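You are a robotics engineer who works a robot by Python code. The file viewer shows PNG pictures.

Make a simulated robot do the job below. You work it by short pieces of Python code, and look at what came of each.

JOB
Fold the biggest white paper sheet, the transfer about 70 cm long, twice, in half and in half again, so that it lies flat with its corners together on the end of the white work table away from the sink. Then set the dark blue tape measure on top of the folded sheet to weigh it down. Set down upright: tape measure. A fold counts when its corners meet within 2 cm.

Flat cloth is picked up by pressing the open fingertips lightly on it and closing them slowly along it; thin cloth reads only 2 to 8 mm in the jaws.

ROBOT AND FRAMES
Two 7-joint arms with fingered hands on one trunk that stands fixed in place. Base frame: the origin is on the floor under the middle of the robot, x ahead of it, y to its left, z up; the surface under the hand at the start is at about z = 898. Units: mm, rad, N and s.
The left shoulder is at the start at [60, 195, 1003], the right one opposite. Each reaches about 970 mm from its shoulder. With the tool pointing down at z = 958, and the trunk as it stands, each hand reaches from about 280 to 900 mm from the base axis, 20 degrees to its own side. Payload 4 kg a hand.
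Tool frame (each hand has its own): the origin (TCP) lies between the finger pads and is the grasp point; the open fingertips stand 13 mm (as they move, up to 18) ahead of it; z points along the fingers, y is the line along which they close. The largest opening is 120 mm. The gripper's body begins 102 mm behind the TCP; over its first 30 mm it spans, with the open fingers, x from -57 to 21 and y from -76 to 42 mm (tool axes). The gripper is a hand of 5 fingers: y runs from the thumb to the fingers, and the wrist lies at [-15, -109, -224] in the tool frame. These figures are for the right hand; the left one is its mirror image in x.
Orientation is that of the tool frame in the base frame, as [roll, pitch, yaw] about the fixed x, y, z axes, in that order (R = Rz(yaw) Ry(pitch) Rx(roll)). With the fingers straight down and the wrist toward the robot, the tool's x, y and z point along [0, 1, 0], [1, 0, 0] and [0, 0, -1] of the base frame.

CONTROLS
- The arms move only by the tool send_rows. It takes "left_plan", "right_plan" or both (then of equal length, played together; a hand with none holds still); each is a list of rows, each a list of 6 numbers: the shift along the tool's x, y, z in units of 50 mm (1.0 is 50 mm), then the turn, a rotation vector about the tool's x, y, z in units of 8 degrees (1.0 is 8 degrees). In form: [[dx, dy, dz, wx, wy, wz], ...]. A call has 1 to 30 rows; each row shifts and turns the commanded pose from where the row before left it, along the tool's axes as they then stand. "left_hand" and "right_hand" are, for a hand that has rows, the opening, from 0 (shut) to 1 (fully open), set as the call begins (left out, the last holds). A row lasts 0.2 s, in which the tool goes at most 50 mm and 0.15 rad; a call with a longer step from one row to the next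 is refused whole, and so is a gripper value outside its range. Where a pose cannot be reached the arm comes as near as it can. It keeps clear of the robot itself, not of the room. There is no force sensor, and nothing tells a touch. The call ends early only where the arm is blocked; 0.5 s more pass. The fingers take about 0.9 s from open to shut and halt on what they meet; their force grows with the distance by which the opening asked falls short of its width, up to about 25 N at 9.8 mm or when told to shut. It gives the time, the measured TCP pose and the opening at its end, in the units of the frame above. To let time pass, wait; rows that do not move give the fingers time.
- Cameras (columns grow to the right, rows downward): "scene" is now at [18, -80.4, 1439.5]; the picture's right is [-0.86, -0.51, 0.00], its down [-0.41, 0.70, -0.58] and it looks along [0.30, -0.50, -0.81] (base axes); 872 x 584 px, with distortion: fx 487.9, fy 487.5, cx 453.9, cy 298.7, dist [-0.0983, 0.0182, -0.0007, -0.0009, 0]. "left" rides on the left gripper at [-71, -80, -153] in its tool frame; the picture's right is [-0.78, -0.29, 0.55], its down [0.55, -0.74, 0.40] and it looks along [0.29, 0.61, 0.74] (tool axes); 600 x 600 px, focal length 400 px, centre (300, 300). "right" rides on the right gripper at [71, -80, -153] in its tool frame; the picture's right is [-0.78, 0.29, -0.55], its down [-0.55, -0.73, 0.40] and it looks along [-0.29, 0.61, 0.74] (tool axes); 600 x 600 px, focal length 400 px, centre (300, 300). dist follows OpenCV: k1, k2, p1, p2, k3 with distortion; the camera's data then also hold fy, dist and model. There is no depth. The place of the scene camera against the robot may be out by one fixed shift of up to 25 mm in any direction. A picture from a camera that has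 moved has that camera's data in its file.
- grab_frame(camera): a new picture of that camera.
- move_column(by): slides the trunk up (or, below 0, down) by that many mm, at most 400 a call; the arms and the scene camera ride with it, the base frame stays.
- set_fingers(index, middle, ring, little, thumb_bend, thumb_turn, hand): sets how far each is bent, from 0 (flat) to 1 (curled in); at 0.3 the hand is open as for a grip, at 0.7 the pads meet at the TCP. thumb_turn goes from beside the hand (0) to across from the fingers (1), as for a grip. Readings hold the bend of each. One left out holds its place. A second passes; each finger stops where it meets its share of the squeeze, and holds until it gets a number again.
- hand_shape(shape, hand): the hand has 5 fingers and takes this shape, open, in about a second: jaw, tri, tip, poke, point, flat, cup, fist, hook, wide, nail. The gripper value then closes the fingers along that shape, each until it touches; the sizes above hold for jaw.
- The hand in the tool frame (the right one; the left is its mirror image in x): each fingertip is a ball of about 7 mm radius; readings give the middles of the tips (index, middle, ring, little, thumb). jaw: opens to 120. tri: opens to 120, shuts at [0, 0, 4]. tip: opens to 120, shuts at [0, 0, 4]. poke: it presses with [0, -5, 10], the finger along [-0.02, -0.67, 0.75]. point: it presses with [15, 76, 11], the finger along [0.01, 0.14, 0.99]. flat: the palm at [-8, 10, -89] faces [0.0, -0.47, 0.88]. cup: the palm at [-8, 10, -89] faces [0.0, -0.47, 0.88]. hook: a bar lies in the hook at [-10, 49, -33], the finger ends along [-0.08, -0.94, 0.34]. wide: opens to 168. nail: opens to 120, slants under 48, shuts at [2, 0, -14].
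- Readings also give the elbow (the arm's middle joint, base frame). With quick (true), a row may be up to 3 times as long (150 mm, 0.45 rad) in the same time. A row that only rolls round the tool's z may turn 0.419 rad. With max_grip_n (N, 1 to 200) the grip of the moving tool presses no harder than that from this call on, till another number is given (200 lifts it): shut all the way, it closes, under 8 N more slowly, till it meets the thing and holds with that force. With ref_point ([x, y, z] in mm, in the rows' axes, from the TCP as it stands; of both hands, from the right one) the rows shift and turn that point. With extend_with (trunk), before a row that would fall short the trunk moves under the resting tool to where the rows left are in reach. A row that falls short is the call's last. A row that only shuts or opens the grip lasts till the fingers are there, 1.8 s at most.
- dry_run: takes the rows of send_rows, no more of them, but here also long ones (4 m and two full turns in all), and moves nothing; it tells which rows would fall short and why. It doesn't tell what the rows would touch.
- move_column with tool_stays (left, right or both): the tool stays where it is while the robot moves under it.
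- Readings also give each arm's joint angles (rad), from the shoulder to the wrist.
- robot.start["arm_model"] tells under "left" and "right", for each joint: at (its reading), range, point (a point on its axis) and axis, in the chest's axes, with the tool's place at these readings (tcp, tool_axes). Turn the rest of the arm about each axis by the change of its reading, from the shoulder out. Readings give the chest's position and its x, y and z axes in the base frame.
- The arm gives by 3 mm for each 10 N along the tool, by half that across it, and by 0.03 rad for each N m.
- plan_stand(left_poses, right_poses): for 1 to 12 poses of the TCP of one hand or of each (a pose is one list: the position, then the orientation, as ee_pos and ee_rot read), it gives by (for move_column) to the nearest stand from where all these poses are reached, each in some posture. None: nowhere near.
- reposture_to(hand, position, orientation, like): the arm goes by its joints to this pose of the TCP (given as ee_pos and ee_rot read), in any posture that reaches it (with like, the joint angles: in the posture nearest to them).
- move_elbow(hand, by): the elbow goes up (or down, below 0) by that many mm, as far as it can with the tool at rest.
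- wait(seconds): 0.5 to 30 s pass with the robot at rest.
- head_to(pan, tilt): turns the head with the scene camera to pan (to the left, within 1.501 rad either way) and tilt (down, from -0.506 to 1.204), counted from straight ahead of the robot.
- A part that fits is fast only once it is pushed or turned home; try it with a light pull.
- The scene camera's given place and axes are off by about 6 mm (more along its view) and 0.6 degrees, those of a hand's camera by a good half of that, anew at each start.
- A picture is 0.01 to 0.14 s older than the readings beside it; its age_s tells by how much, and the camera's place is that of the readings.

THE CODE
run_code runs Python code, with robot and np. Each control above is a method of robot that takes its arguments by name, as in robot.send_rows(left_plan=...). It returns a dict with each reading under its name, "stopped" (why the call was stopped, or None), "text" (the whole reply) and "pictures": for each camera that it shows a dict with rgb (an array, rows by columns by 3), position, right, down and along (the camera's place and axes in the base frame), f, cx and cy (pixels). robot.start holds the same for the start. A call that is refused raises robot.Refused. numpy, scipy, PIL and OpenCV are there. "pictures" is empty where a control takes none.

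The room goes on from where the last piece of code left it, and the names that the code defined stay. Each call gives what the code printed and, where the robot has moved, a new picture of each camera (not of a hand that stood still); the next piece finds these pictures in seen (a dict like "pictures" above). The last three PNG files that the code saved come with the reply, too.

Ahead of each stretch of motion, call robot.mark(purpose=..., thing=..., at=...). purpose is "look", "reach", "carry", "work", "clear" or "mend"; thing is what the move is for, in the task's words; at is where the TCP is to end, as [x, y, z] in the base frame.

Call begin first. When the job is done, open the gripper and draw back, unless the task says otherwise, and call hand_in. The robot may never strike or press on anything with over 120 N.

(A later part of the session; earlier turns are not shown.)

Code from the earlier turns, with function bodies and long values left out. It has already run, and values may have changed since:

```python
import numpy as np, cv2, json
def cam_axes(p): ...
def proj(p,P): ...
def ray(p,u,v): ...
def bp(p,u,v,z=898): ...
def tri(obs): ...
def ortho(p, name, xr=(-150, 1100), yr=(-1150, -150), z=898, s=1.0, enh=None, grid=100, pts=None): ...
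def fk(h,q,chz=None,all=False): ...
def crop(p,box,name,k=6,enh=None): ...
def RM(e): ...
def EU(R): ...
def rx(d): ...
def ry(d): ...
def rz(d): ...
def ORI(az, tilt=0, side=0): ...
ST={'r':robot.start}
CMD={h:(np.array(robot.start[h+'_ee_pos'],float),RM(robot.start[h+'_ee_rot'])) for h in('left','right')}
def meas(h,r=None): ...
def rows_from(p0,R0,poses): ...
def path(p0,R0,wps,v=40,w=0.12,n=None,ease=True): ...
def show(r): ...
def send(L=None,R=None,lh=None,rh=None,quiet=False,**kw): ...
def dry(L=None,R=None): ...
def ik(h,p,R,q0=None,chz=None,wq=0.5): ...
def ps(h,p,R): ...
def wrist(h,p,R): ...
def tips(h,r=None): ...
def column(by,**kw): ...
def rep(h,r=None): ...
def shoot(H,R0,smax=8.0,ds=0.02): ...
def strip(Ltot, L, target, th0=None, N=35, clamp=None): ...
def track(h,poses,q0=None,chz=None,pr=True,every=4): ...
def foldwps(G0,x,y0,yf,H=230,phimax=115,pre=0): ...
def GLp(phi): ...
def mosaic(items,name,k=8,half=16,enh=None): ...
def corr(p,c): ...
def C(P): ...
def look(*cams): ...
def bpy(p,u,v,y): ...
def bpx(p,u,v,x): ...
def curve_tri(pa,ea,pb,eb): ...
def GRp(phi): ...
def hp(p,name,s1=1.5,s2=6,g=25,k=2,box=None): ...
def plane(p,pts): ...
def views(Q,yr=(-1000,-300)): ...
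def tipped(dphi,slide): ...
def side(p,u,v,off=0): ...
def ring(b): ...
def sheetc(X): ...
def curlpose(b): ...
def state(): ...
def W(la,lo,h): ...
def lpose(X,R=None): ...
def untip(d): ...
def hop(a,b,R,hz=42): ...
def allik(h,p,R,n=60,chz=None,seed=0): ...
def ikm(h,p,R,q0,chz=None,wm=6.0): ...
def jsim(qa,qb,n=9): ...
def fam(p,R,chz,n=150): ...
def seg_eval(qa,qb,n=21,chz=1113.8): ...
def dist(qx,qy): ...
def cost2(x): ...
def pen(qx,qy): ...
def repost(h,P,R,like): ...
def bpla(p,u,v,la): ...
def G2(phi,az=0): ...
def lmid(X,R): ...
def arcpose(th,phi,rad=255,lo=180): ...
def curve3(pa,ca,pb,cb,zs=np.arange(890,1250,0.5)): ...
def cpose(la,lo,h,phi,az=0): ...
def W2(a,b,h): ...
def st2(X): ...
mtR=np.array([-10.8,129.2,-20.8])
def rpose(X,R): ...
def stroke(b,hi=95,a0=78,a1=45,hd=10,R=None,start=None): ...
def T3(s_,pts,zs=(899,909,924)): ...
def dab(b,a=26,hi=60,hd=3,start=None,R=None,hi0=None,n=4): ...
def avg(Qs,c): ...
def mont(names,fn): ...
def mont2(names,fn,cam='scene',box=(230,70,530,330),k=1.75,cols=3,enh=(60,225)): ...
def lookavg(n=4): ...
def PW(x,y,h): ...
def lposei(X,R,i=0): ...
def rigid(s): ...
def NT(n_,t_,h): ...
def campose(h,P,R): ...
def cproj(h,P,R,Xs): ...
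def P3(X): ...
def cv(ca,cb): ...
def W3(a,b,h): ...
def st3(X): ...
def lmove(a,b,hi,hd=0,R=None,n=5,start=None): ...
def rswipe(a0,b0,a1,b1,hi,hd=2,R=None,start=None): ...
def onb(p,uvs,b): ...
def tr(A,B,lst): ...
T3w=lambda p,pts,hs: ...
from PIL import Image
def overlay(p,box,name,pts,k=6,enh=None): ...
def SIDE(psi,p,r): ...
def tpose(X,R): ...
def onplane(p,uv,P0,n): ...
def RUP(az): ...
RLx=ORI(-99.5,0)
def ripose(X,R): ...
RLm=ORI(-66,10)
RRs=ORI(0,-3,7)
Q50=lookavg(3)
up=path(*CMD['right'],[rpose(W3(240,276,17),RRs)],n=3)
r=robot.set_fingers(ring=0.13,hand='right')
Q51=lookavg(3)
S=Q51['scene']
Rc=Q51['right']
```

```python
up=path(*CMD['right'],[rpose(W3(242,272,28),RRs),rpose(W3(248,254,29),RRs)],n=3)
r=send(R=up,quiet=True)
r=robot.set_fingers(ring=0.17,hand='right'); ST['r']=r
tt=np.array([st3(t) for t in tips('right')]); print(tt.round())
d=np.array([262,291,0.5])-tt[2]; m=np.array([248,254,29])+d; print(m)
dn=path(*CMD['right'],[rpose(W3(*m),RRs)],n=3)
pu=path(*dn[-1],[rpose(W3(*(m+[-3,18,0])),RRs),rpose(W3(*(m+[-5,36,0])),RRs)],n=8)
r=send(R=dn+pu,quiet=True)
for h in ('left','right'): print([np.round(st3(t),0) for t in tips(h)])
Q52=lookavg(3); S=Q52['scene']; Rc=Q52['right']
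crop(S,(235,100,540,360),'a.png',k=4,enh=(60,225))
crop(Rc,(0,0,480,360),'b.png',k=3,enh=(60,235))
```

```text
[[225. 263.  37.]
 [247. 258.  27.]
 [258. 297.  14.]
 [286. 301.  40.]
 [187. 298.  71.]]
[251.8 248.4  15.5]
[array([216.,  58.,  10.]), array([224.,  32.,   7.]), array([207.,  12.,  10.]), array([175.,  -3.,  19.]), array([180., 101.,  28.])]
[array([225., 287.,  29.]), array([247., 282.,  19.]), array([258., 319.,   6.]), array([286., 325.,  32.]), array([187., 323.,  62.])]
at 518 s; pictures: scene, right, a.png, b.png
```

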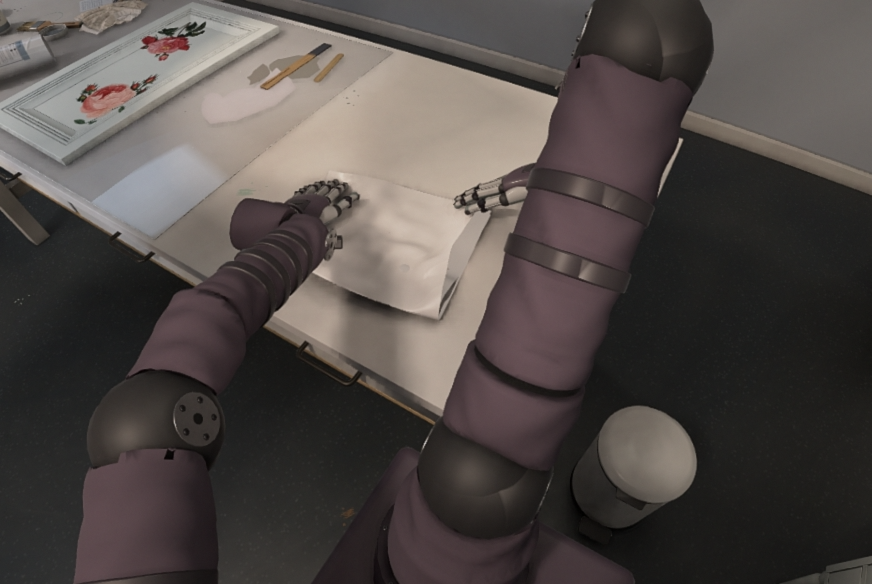

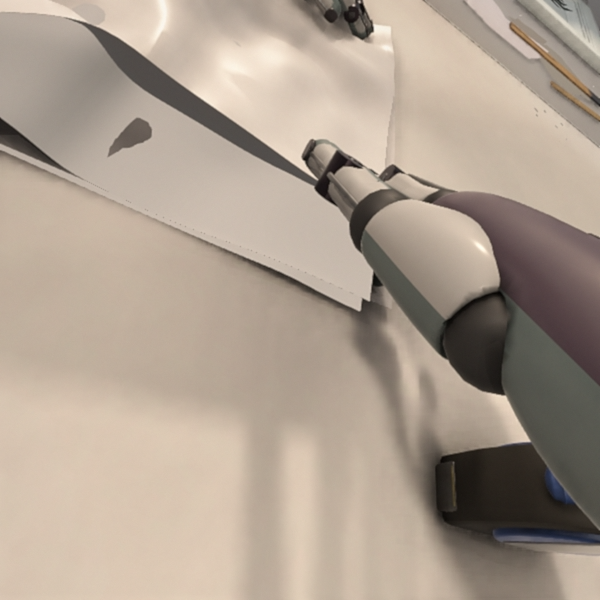

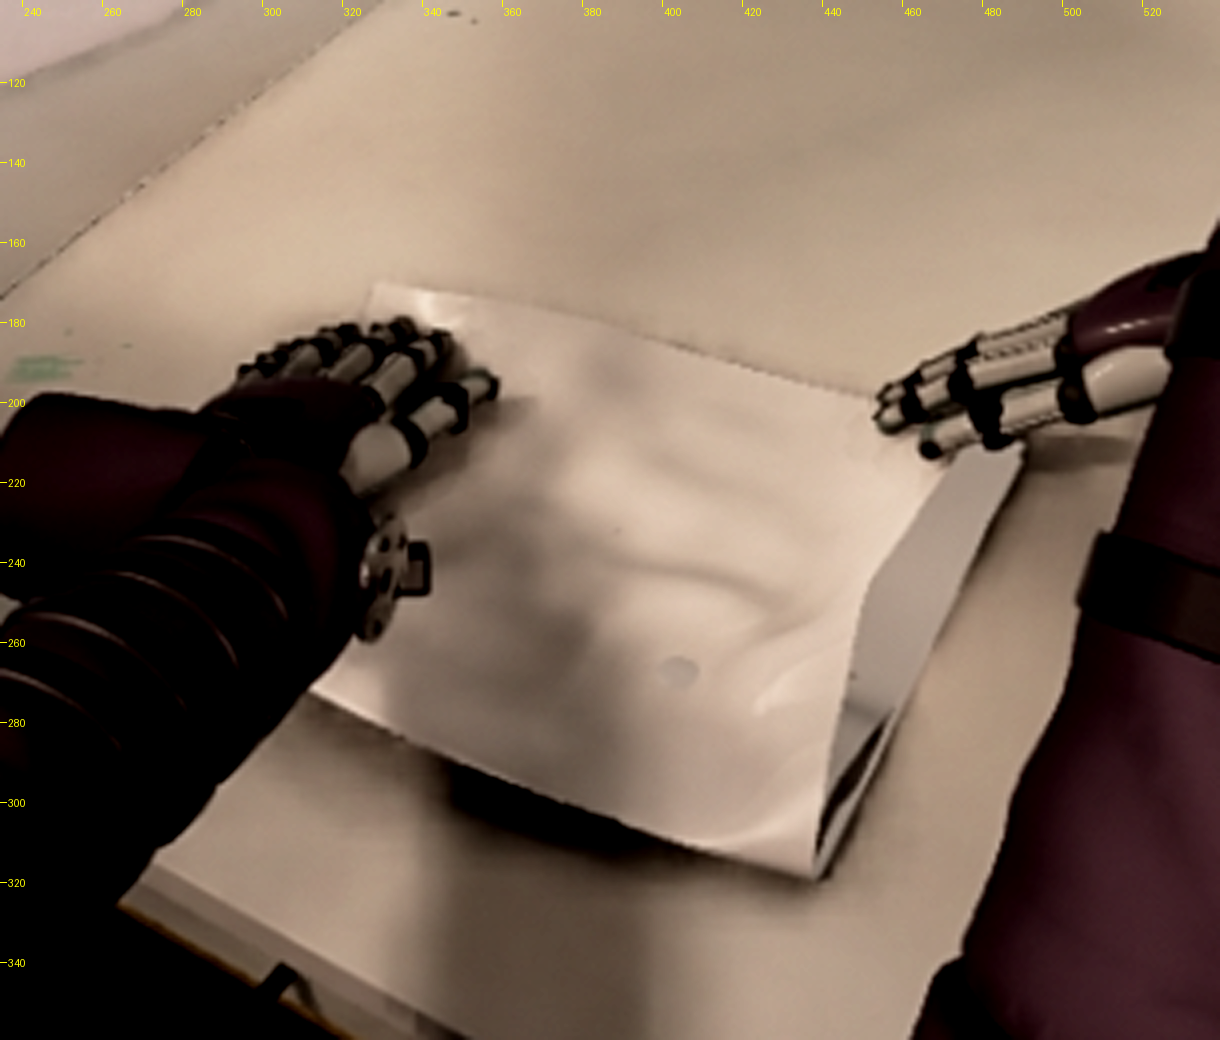

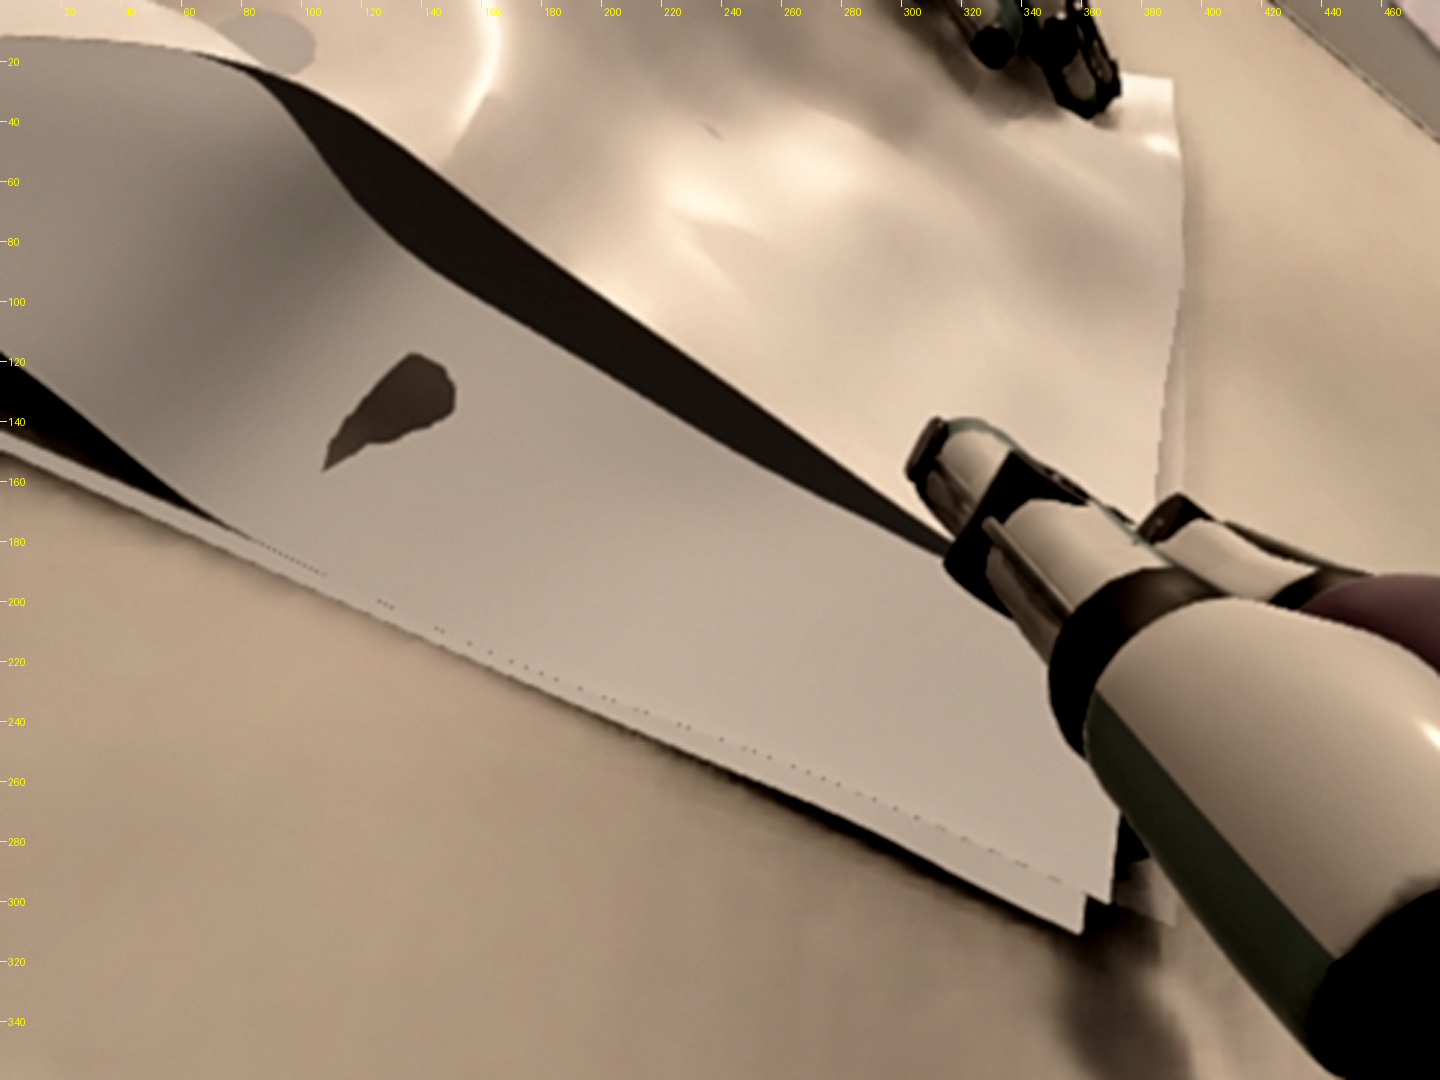

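```python
Rc=Q52['right']
T3w(Rc,[('B1c',(360,311)),('T2c',(369,301)),('T1c',(391,308))],(2,8,15))
m0=st3(CMD['right'][0]+CMD['right'][1]@mtR); print(m0)
rr=path(*CMD['right'],[rpose(W3(*(m0+[1,-2,12])),RRs),rpose(W3(*(m0+[6,-9,12])),RRs),rpose(W3(*(m0+[6,-8,-2])),RRs)],n=7)
robot.mark(purpose='mend',thing='biggest white paper sheet (inner layer)',at=rr[-1][0].round().tolist())
r=send(R=rr,quiet=True)
pl=path(*CMD['left'],[lpose(W3(219,34,60),RLm),lpose(W3(120,150,120),ORI(-80,6)),lpose(W3(0,300,100),RLx),lpose(W3(-14,316,62),RLx)],v=42)
t=dry(L=pl); print(t.split('\n')[0])
if t.startswith('every'):
    robot.mark(purpose='mend',thing='biggest white paper sheet (second crease)',at=pl[-1][0].round().tolist())
    r=send(L=pl,quiet=True)
    for h in ('left','right'): print([np.round(st3(t),0) for t in tips(h)])
    Q53=lookavg(3); S=Q53['scene']; Rc=Q53['right']
    crop(S,(235,100,540,360),'a.png',k=4,enh=(60,225))
    crop(Rc,(0,0,480,360),'b.png',k=3,enh=(60,235))
```

```text
B1c [[247.0, 348.0, 2.0], [244.0, 353.0, 8.0], [240.0, 358.0, 15.0]]
T2c [[253.0, 339.0, 2.0], [249.0, 344.0, 8.0], [245.0, 349.0, 15.0]]
T1c [[268.0, 337.0, 2.0], [264.0, 342.0, 8.0], [259.0, 348.0, 15.0]]
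[246.8 284.4  15.5]
every row is in reach
[array([-35., 331.,  70.]), array([-17., 314.,  63.]), array([-18., 288.,  69.]), array([-34., 259.,  84.]), array([-85., 349.,  97.])]
[array([232., 284.,  29.]), array([255., 278.,  19.]), array([266., 317.,   4.]), array([294., 324.,  31.]), array([194., 319.,  61.])]
at 525 s; pictures: scene, right, left, a.png, b.png
```

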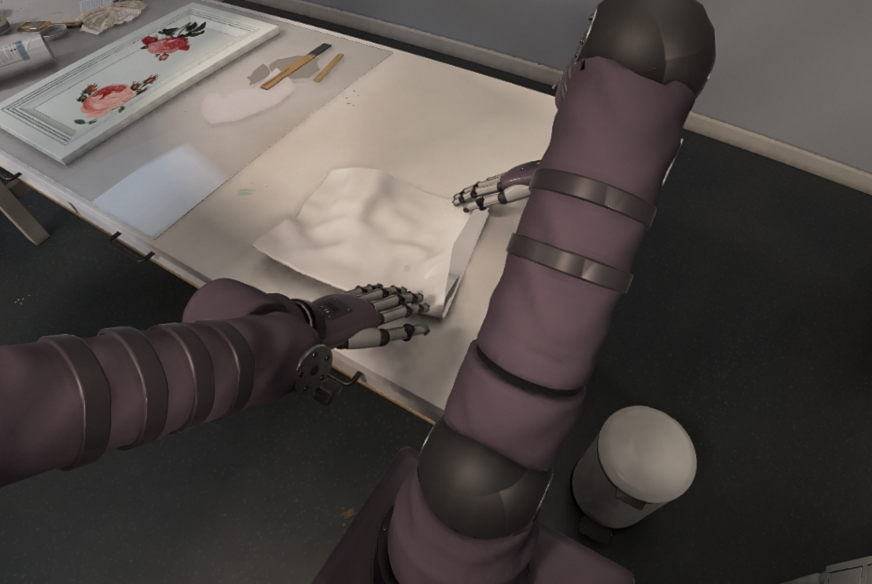

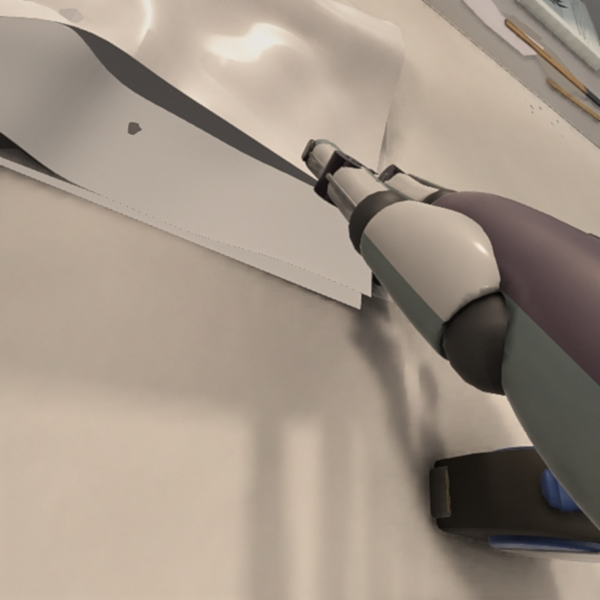

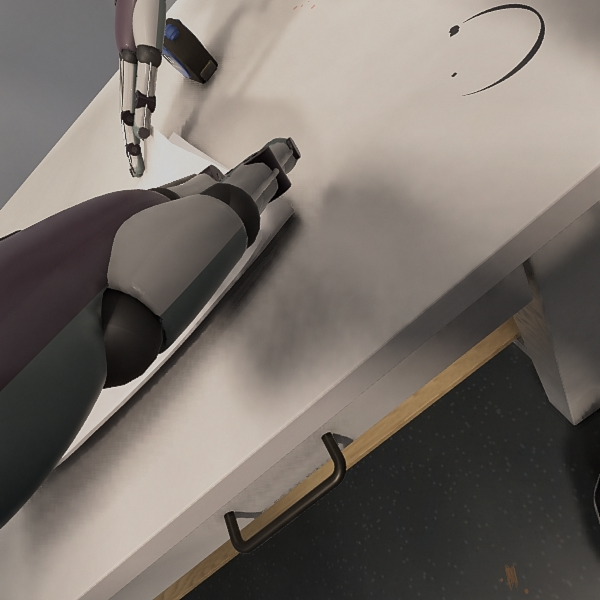

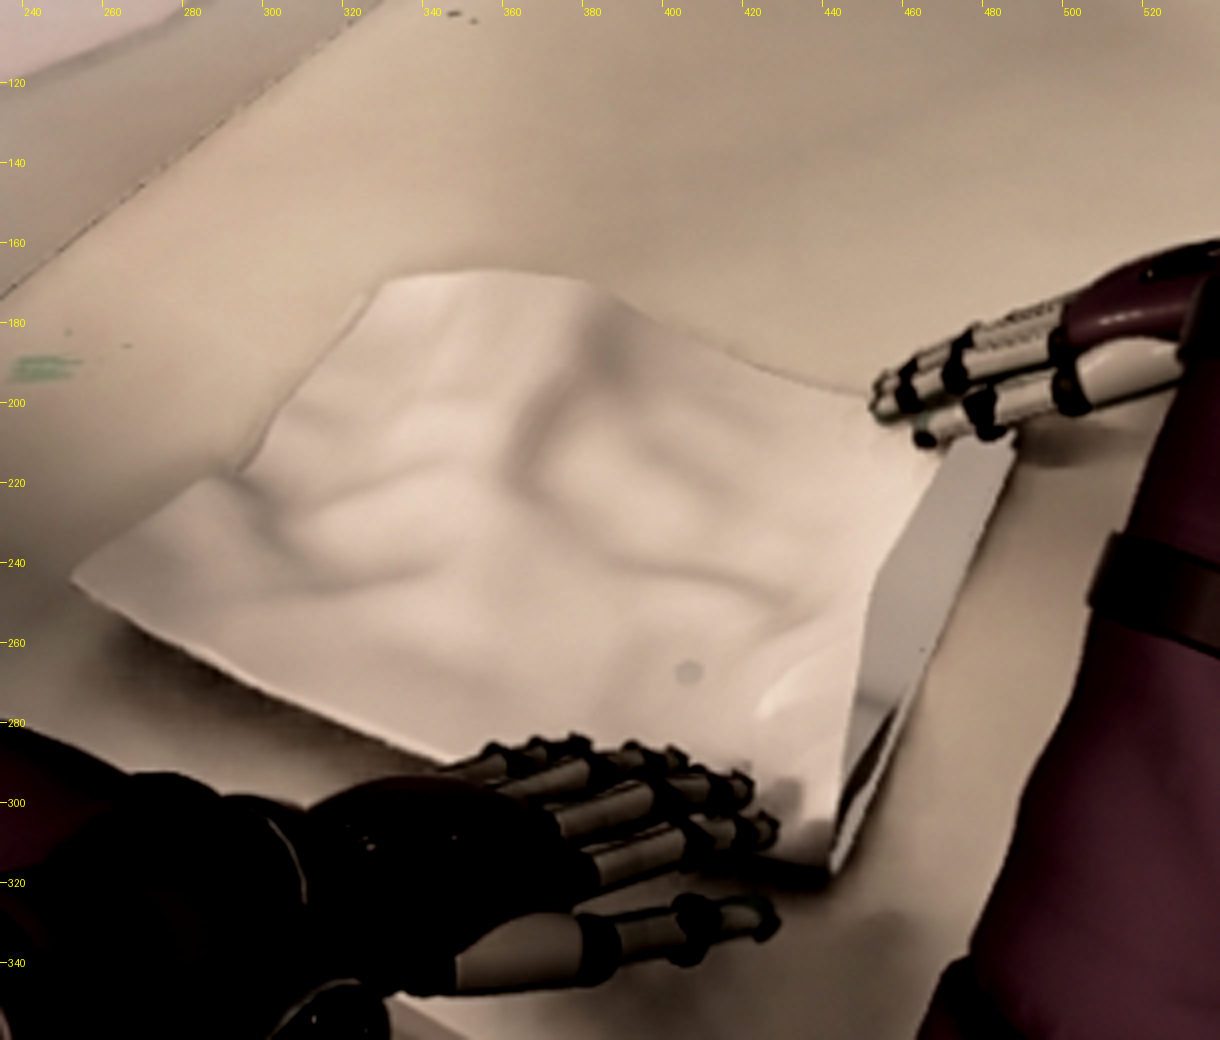

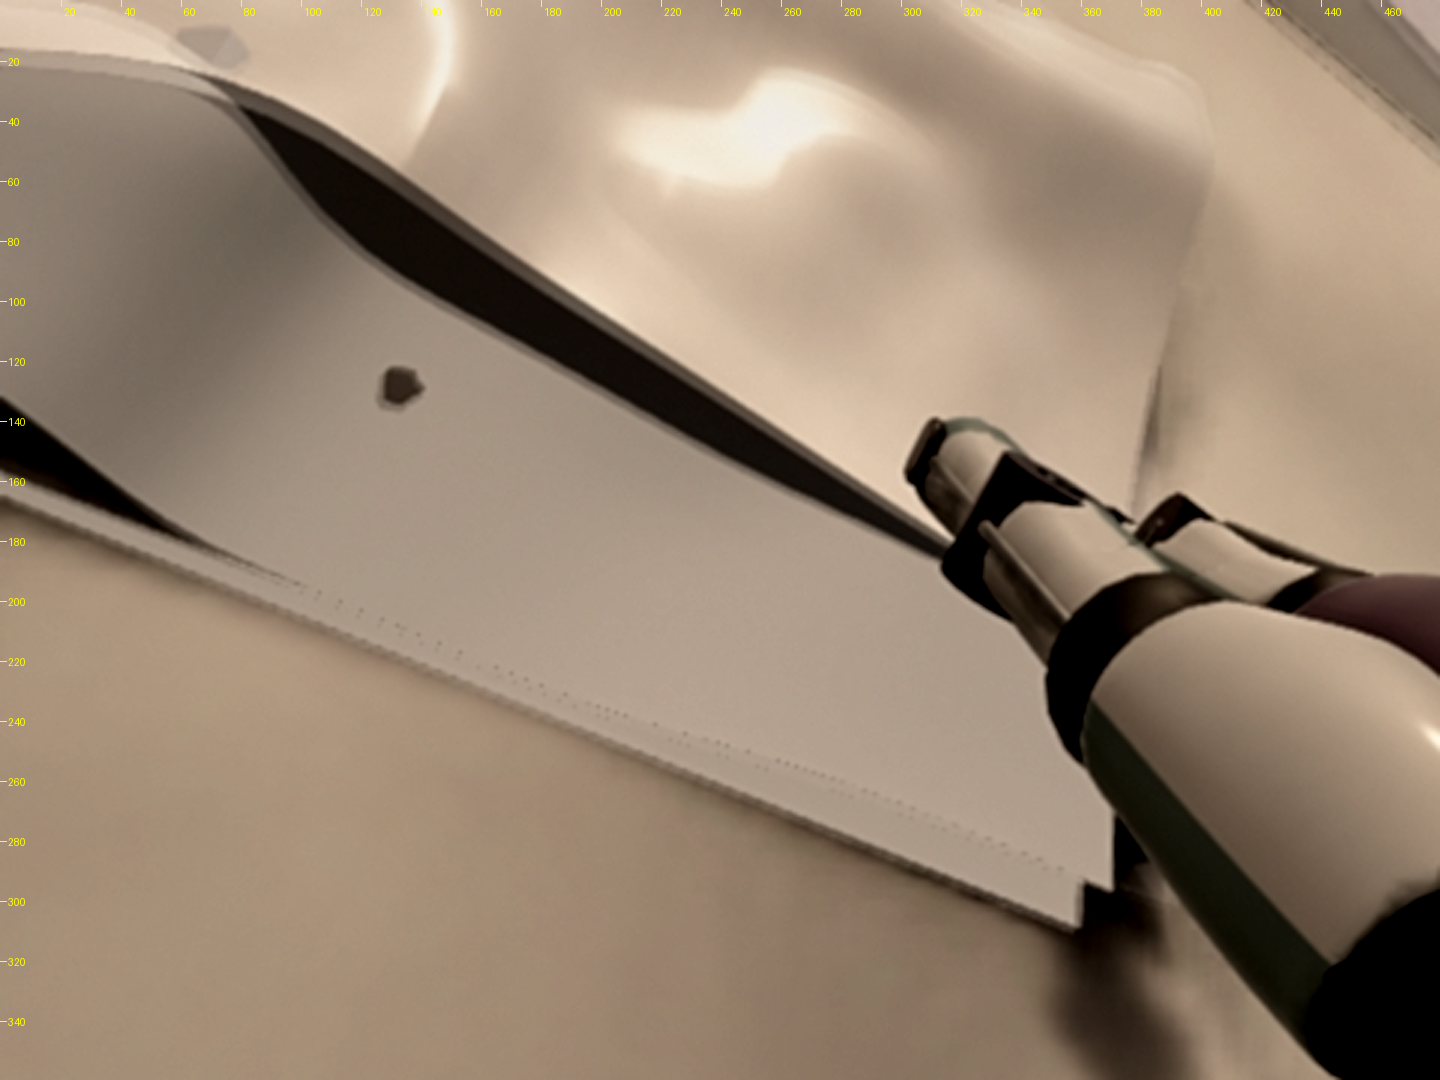

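```python
Q53=lookavg(3); S=Q53['scene']; Rc=Q53['right']; Lc=Q53['left']
crop(Rc,(335,255,415,325),'a.png',k=14,enh=(30,200))
crop(Lc,(40,160,340,480),'b.png',k=4,enh=(60,235))
crop(S,(400,260,480,330),'c.png',k=12,enh=(30,215))
T3w(Rc,[('B1c',(359,309.5)),('T2c',(370.5,296)),('T1c',(389,299))],(2,8,15))
tr(S,Lc,[('F',(443,318.5),(294,209))])
T3w(Lc,[('c1',(240,272)),('c2',(165,358)),('c3',(60,462))],(3,10,20))
T3w(S,[('c1',(425,314)),('c3',(345,290)),('K',(252,244))],(3,10,20,35,50))
```

```text
B1c [[252.0, 343.0, 2.0], [248.0, 348.0, 8.0], [244.0, 353.0, 15.0]]
T2c [[259.0, 331.0, 2.0], [255.0, 336.0, 8.0], [251.0, 342.0, 15.0]]
T1c [[272.0, 327.0, 2.0], [268.0, 332.0, 8.0], [263.0, 338.0, 15.0]]
F [ -4.9 347.    7.5] [[-0.1, -0.1], [0.2, -0.0]]
c1 [[2.0, 284.0, 3.0], [-6.0, 285.0, 10.0], [-19.0, 287.0, 20.0]]
c2 [[6.0, 192.0, 3.0], [-3.0, 197.0, 10.0], [-16.0, 203.0, 20.0]]
c3 [[25.0, 58.0, 3.0], [16.0, 67.0, 10.0], [2.0, 81.0, 20.0]]
c1 [[-4.0, 316.0, 3.0], [-8.0, 318.0, 10.0], [-15.0, 321.0, 20.0], [-24.0, 325.0, 35.0], [-33.0, 330.0, 50.0]]
c3 [[-6.0, 173.0, 3.0], [-10.0, 177.0, 10.0], [-16.0, 182.0, 20.0], [-25.0, 190.0, 35.0], [-34.0, 197.0, 50.0]]
K [[28.0, -35.0, 3.0], [23.0, -29.0, 10.0], [17.0, -20.0, 20.0], [7.0, -8.0, 35.0], [-3.0, 4.0, 50.0]]
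at 525 s; pictures: a.png, b.png, c.png
```

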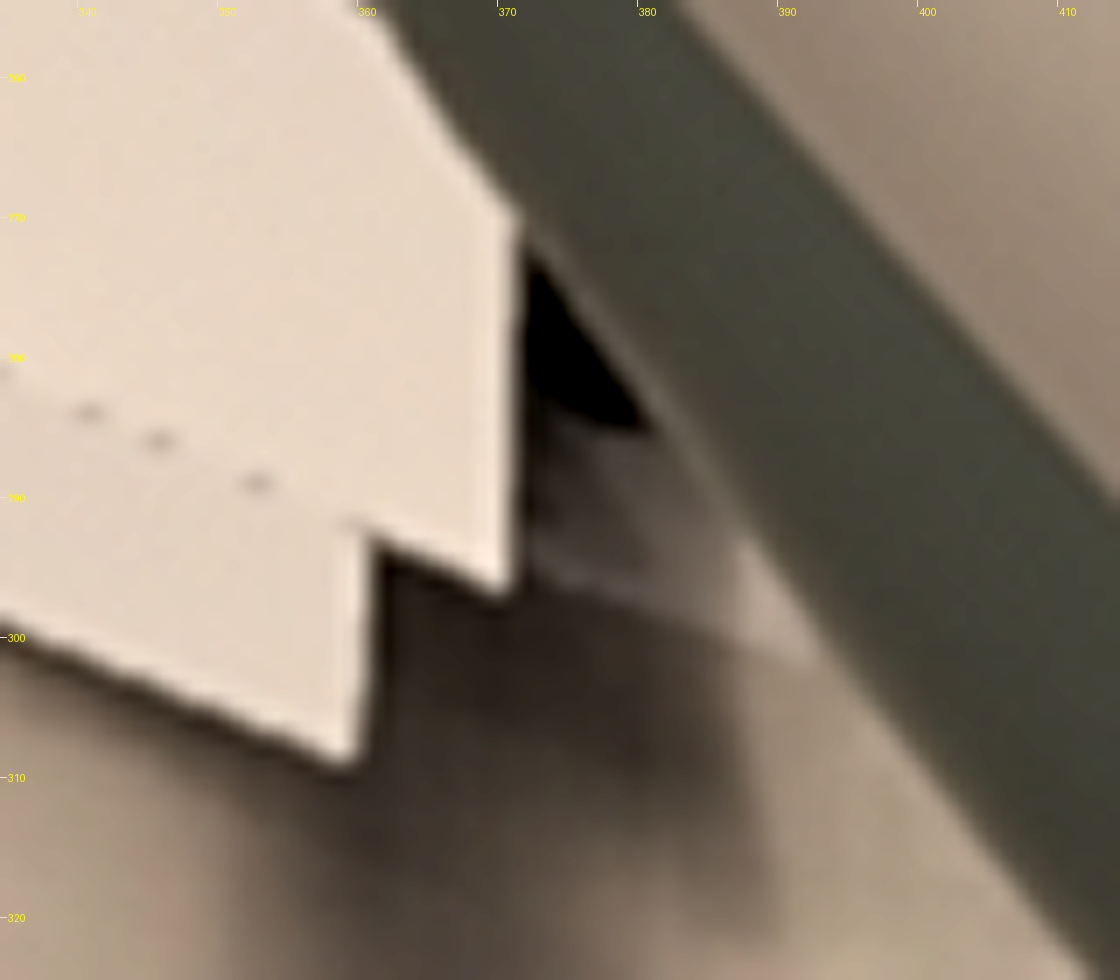

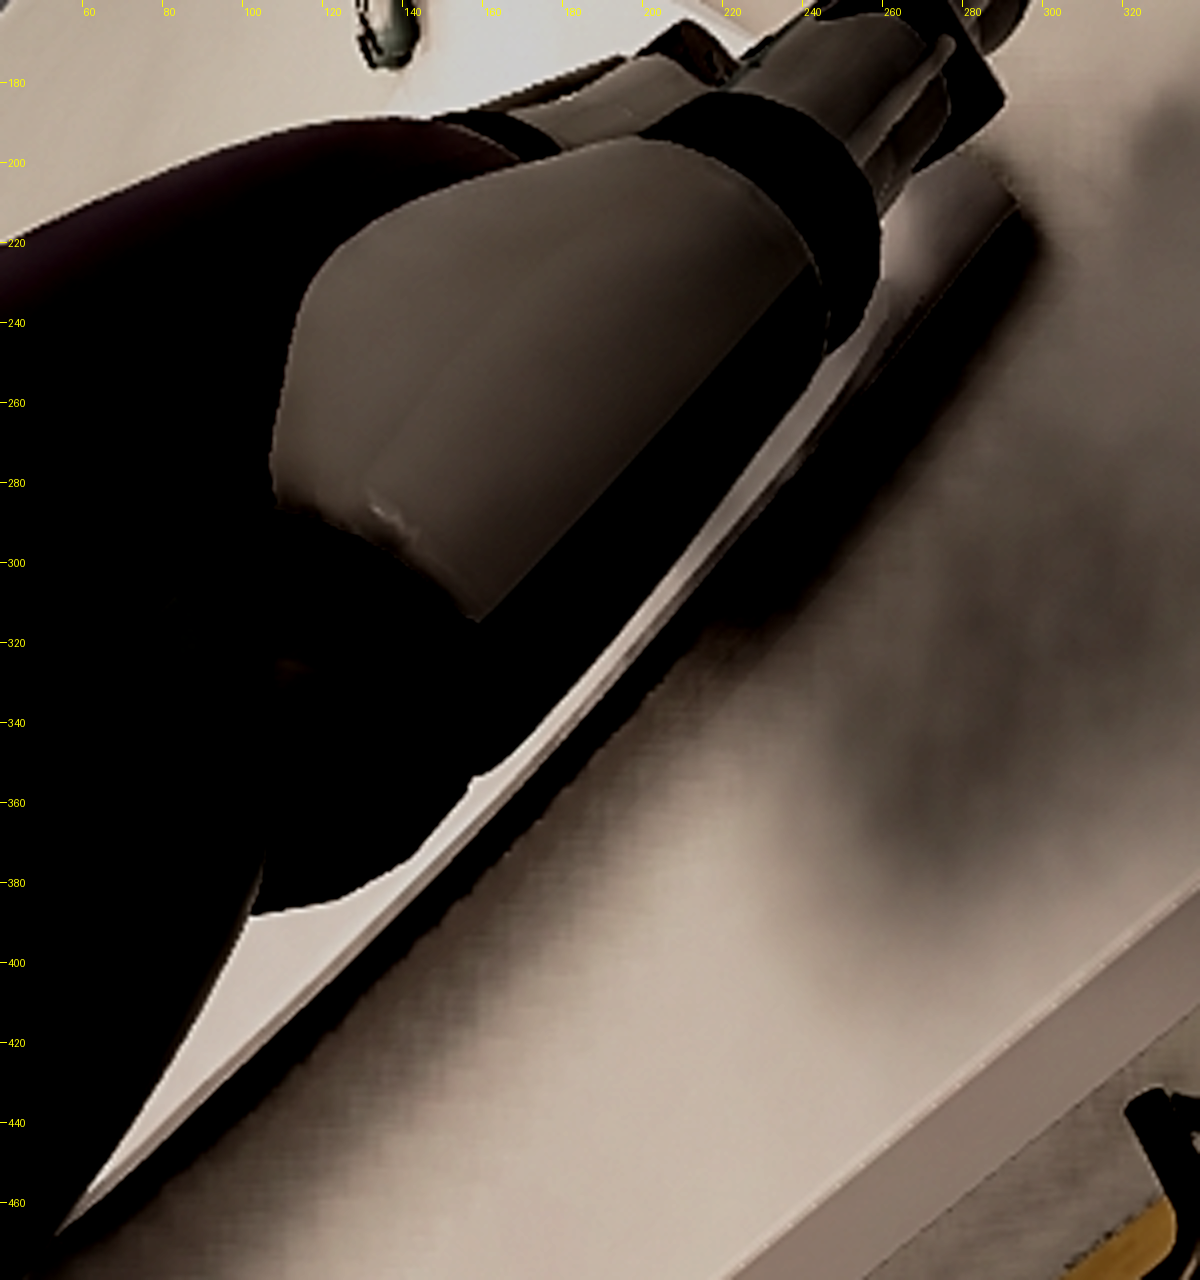

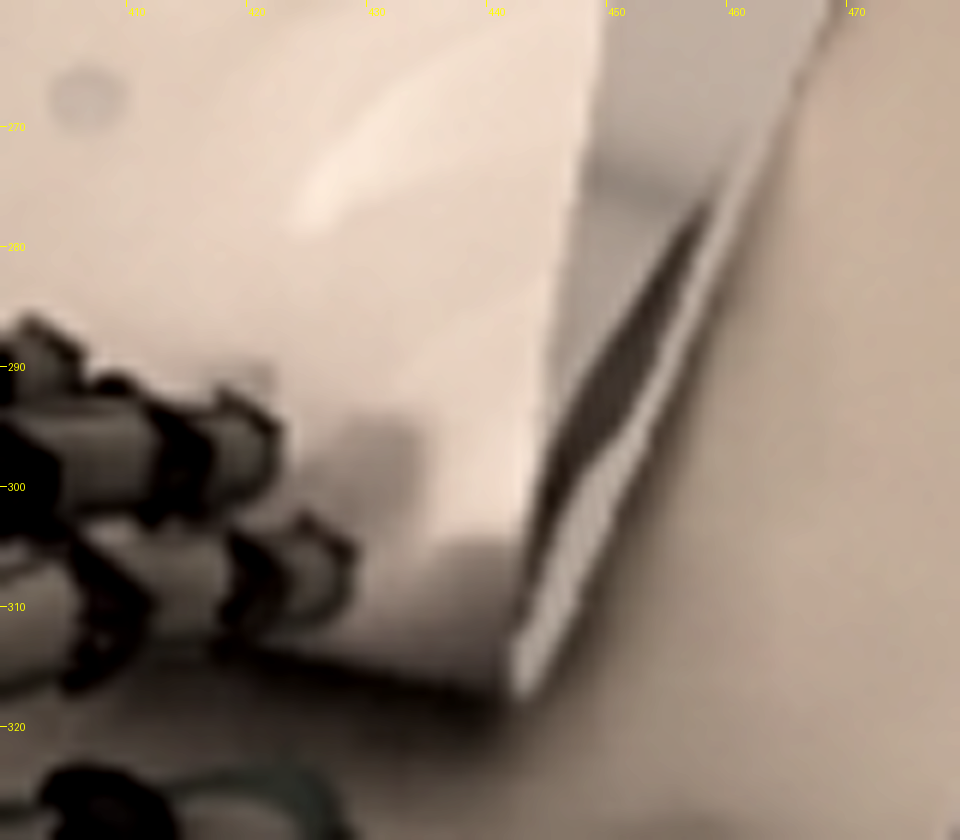

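```python
dn=path(*CMD['left'],[lpose(W3(-7,321,28),RLx),lpose(W3(-6,321,1),RLx)],n=6)
pu=path(*dn[-1],[lpose(W3(12,321,1),RLx)],n=7)
robot.mark(purpose='mend',thing='biggest white paper sheet (outer layer)',at=pu[-1][0].round().tolist())
r=send(L=dn+pu,quiet=True)
for h in ('left','right'): print([np.round(st3(t),0) for t in tips(h)])
Q54=lookavg(3); S=Q54['scene']; Rc=Q54['right']; Lc=Q54['left']
crop(S,(235,100,540,360),'a.png',k=4,enh=(60,225))
crop(Rc,(0,0,480,360),'b.png',k=3,enh=(60,235))
crop(Rc,(335,255,415,325),'c.png',k=14,enh=(30,200))
```

```text
[array([ -9., 338.,  12.]), array([ 10., 320.,   7.]), array([  8., 295.,  11.]), array([ -8., 266.,  25.]), array([-60., 356.,  38.])]
[array([232., 284.,  28.]), array([255., 278.,  18.]), array([267., 316.,   4.]), array([295., 322.,  31.]), array([194., 319.,  60.])]
at 529 s; pictures: scene, left, a.png, b.png, c.png
```

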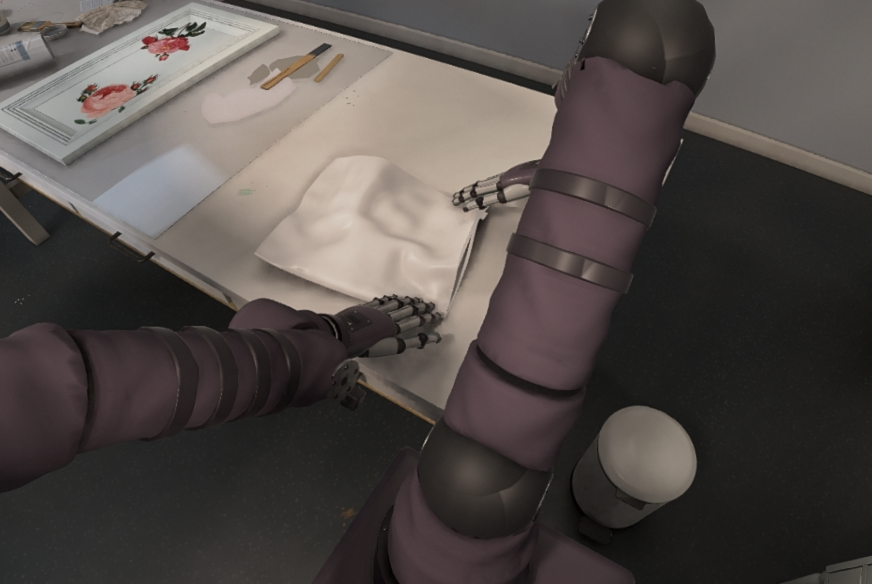

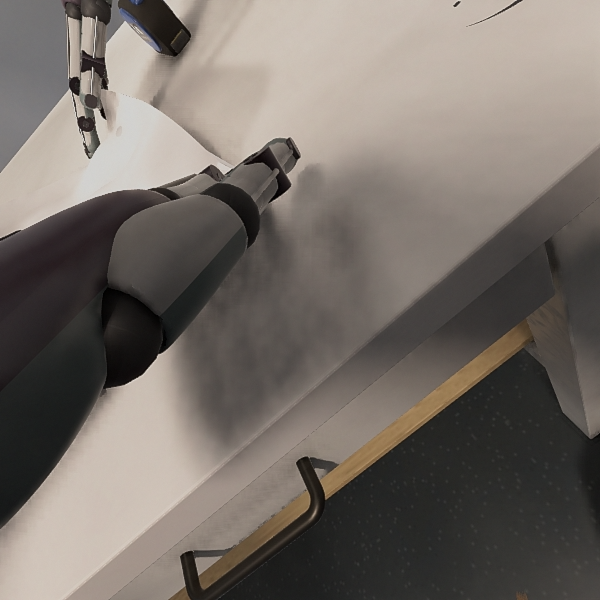

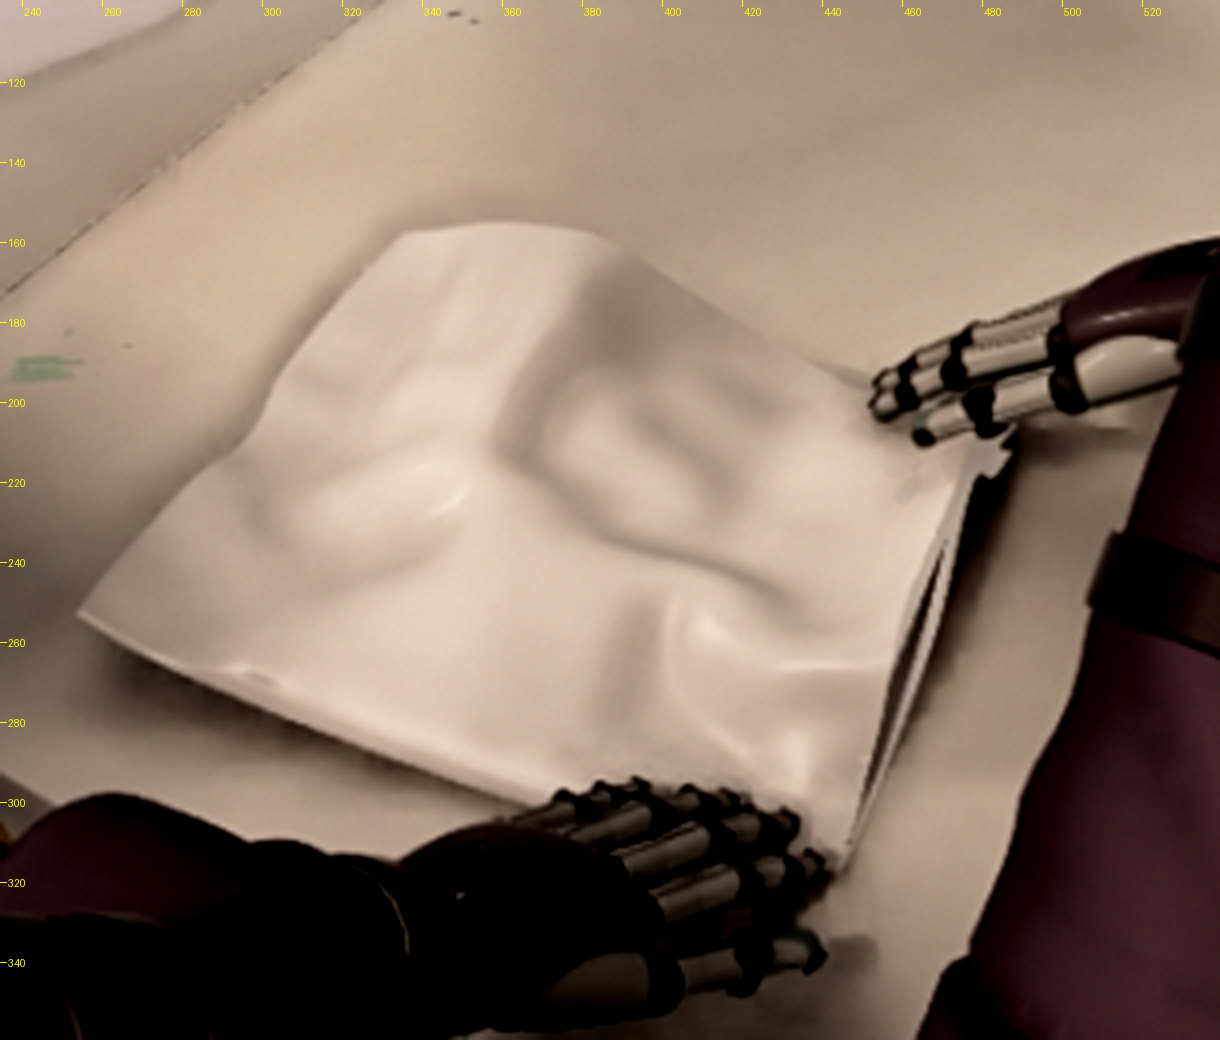

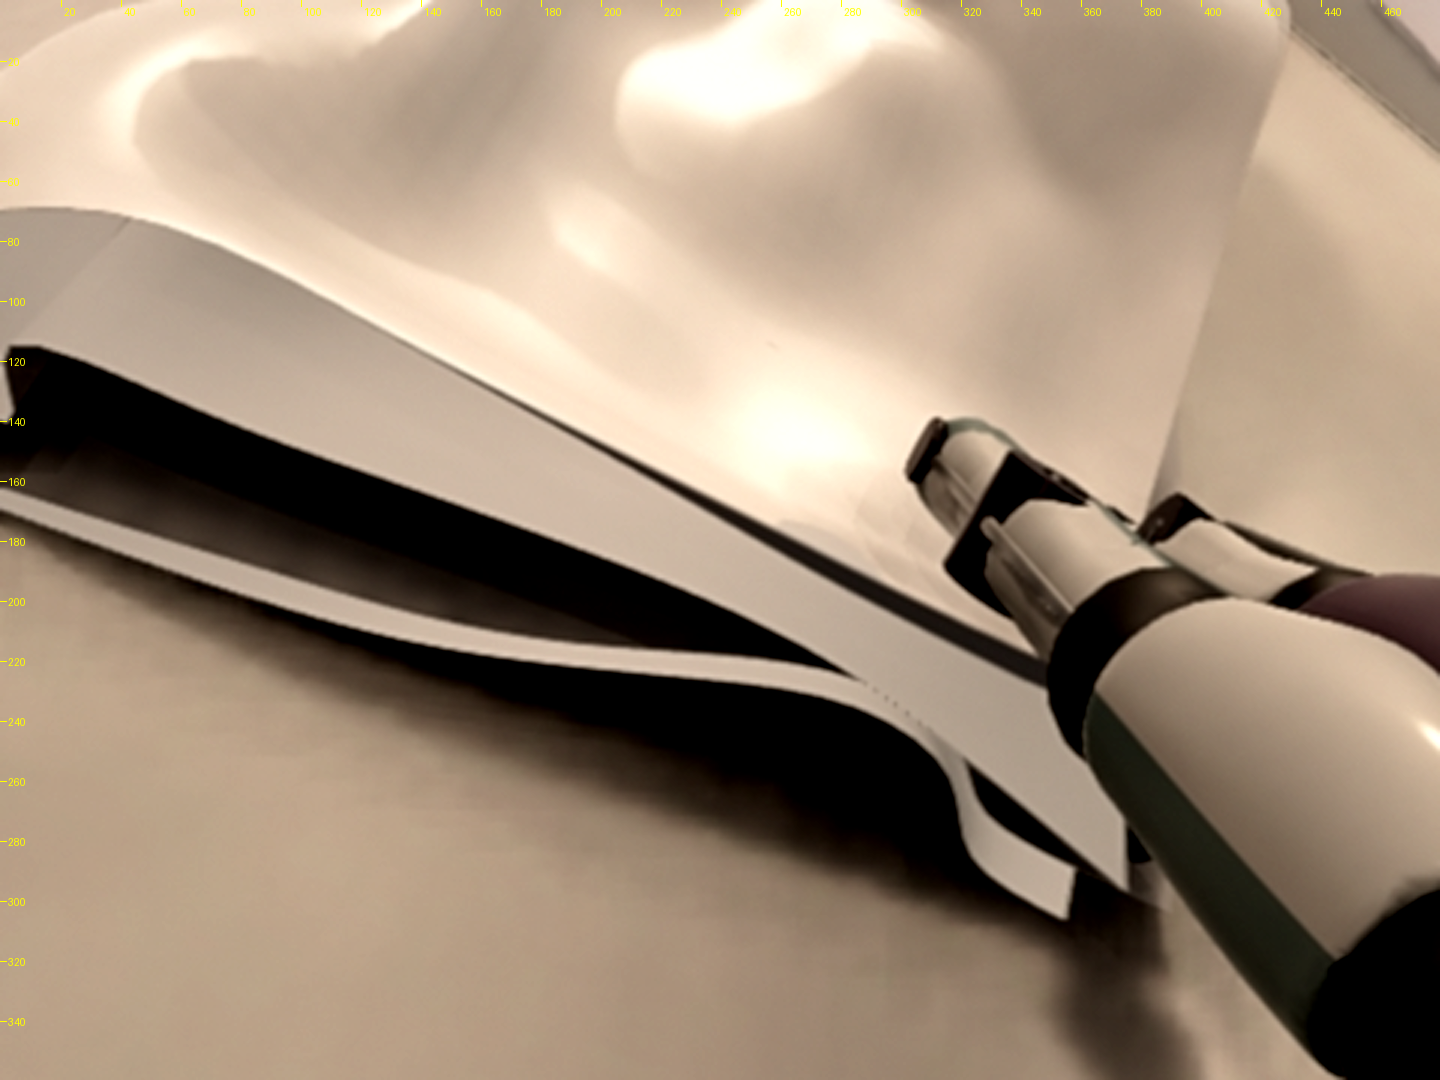

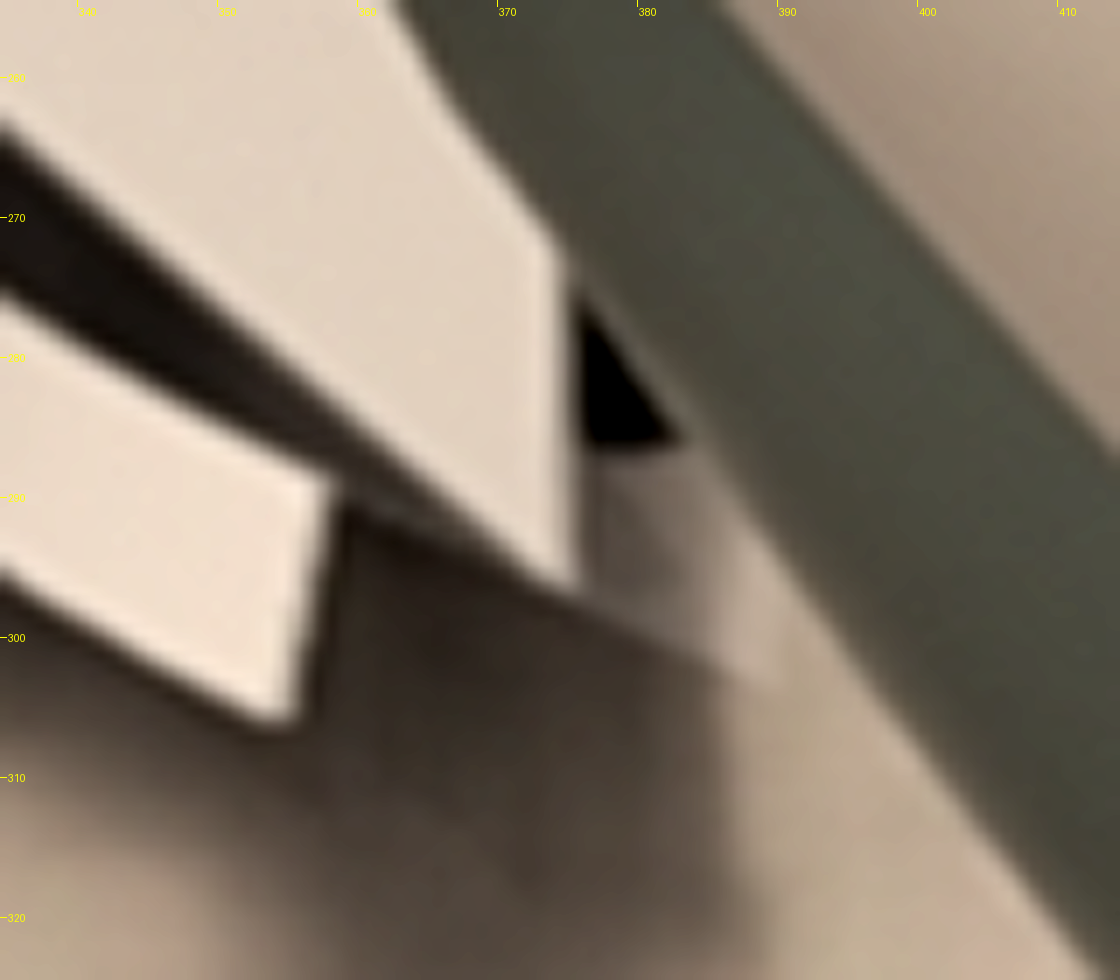

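```python
Q55=lookavg(4)
crop(Q55['scene'],(235,100,540,360),'s.png',k=4)
Image.fromarray(Q55['right']['rgb']).resize((1200,1200),Image.BICUBIC).save('r.png')
Image.fromarray(Q55['left']['rgb']).resize((1200,1200),Image.BICUBIC).save('l.png')
print([st3(t) for t in tips('left')]); print([st3(t) for t in tips('right')])
print(st3(Q55['right']['position']),st3(Q55['left']['position']),st3(Q55['scene']['position']))
```

```text
[array([ -9.2, 338.4,  12.5]), array([  9.5, 320.5,   7.4]), array([  7.8, 295.3,  11.2]), array([ -8.1, 266. ,  25.3]), array([-59.7, 356. ,  38.1])]
[array([232.2, 283.9,  27.9]), array([255.1, 278.3,  18. ]), array([266.6, 316. ,   4.3]), array([295.1, 321.8,  30.6]), array([194.2, 319. ,  60.1])]
[151.8 466.6 166.1] [-218.2  324.3  136.3] [-398.9  504.6  651.7]
at 529 s; pictures: s.png, r.png, l.png
```

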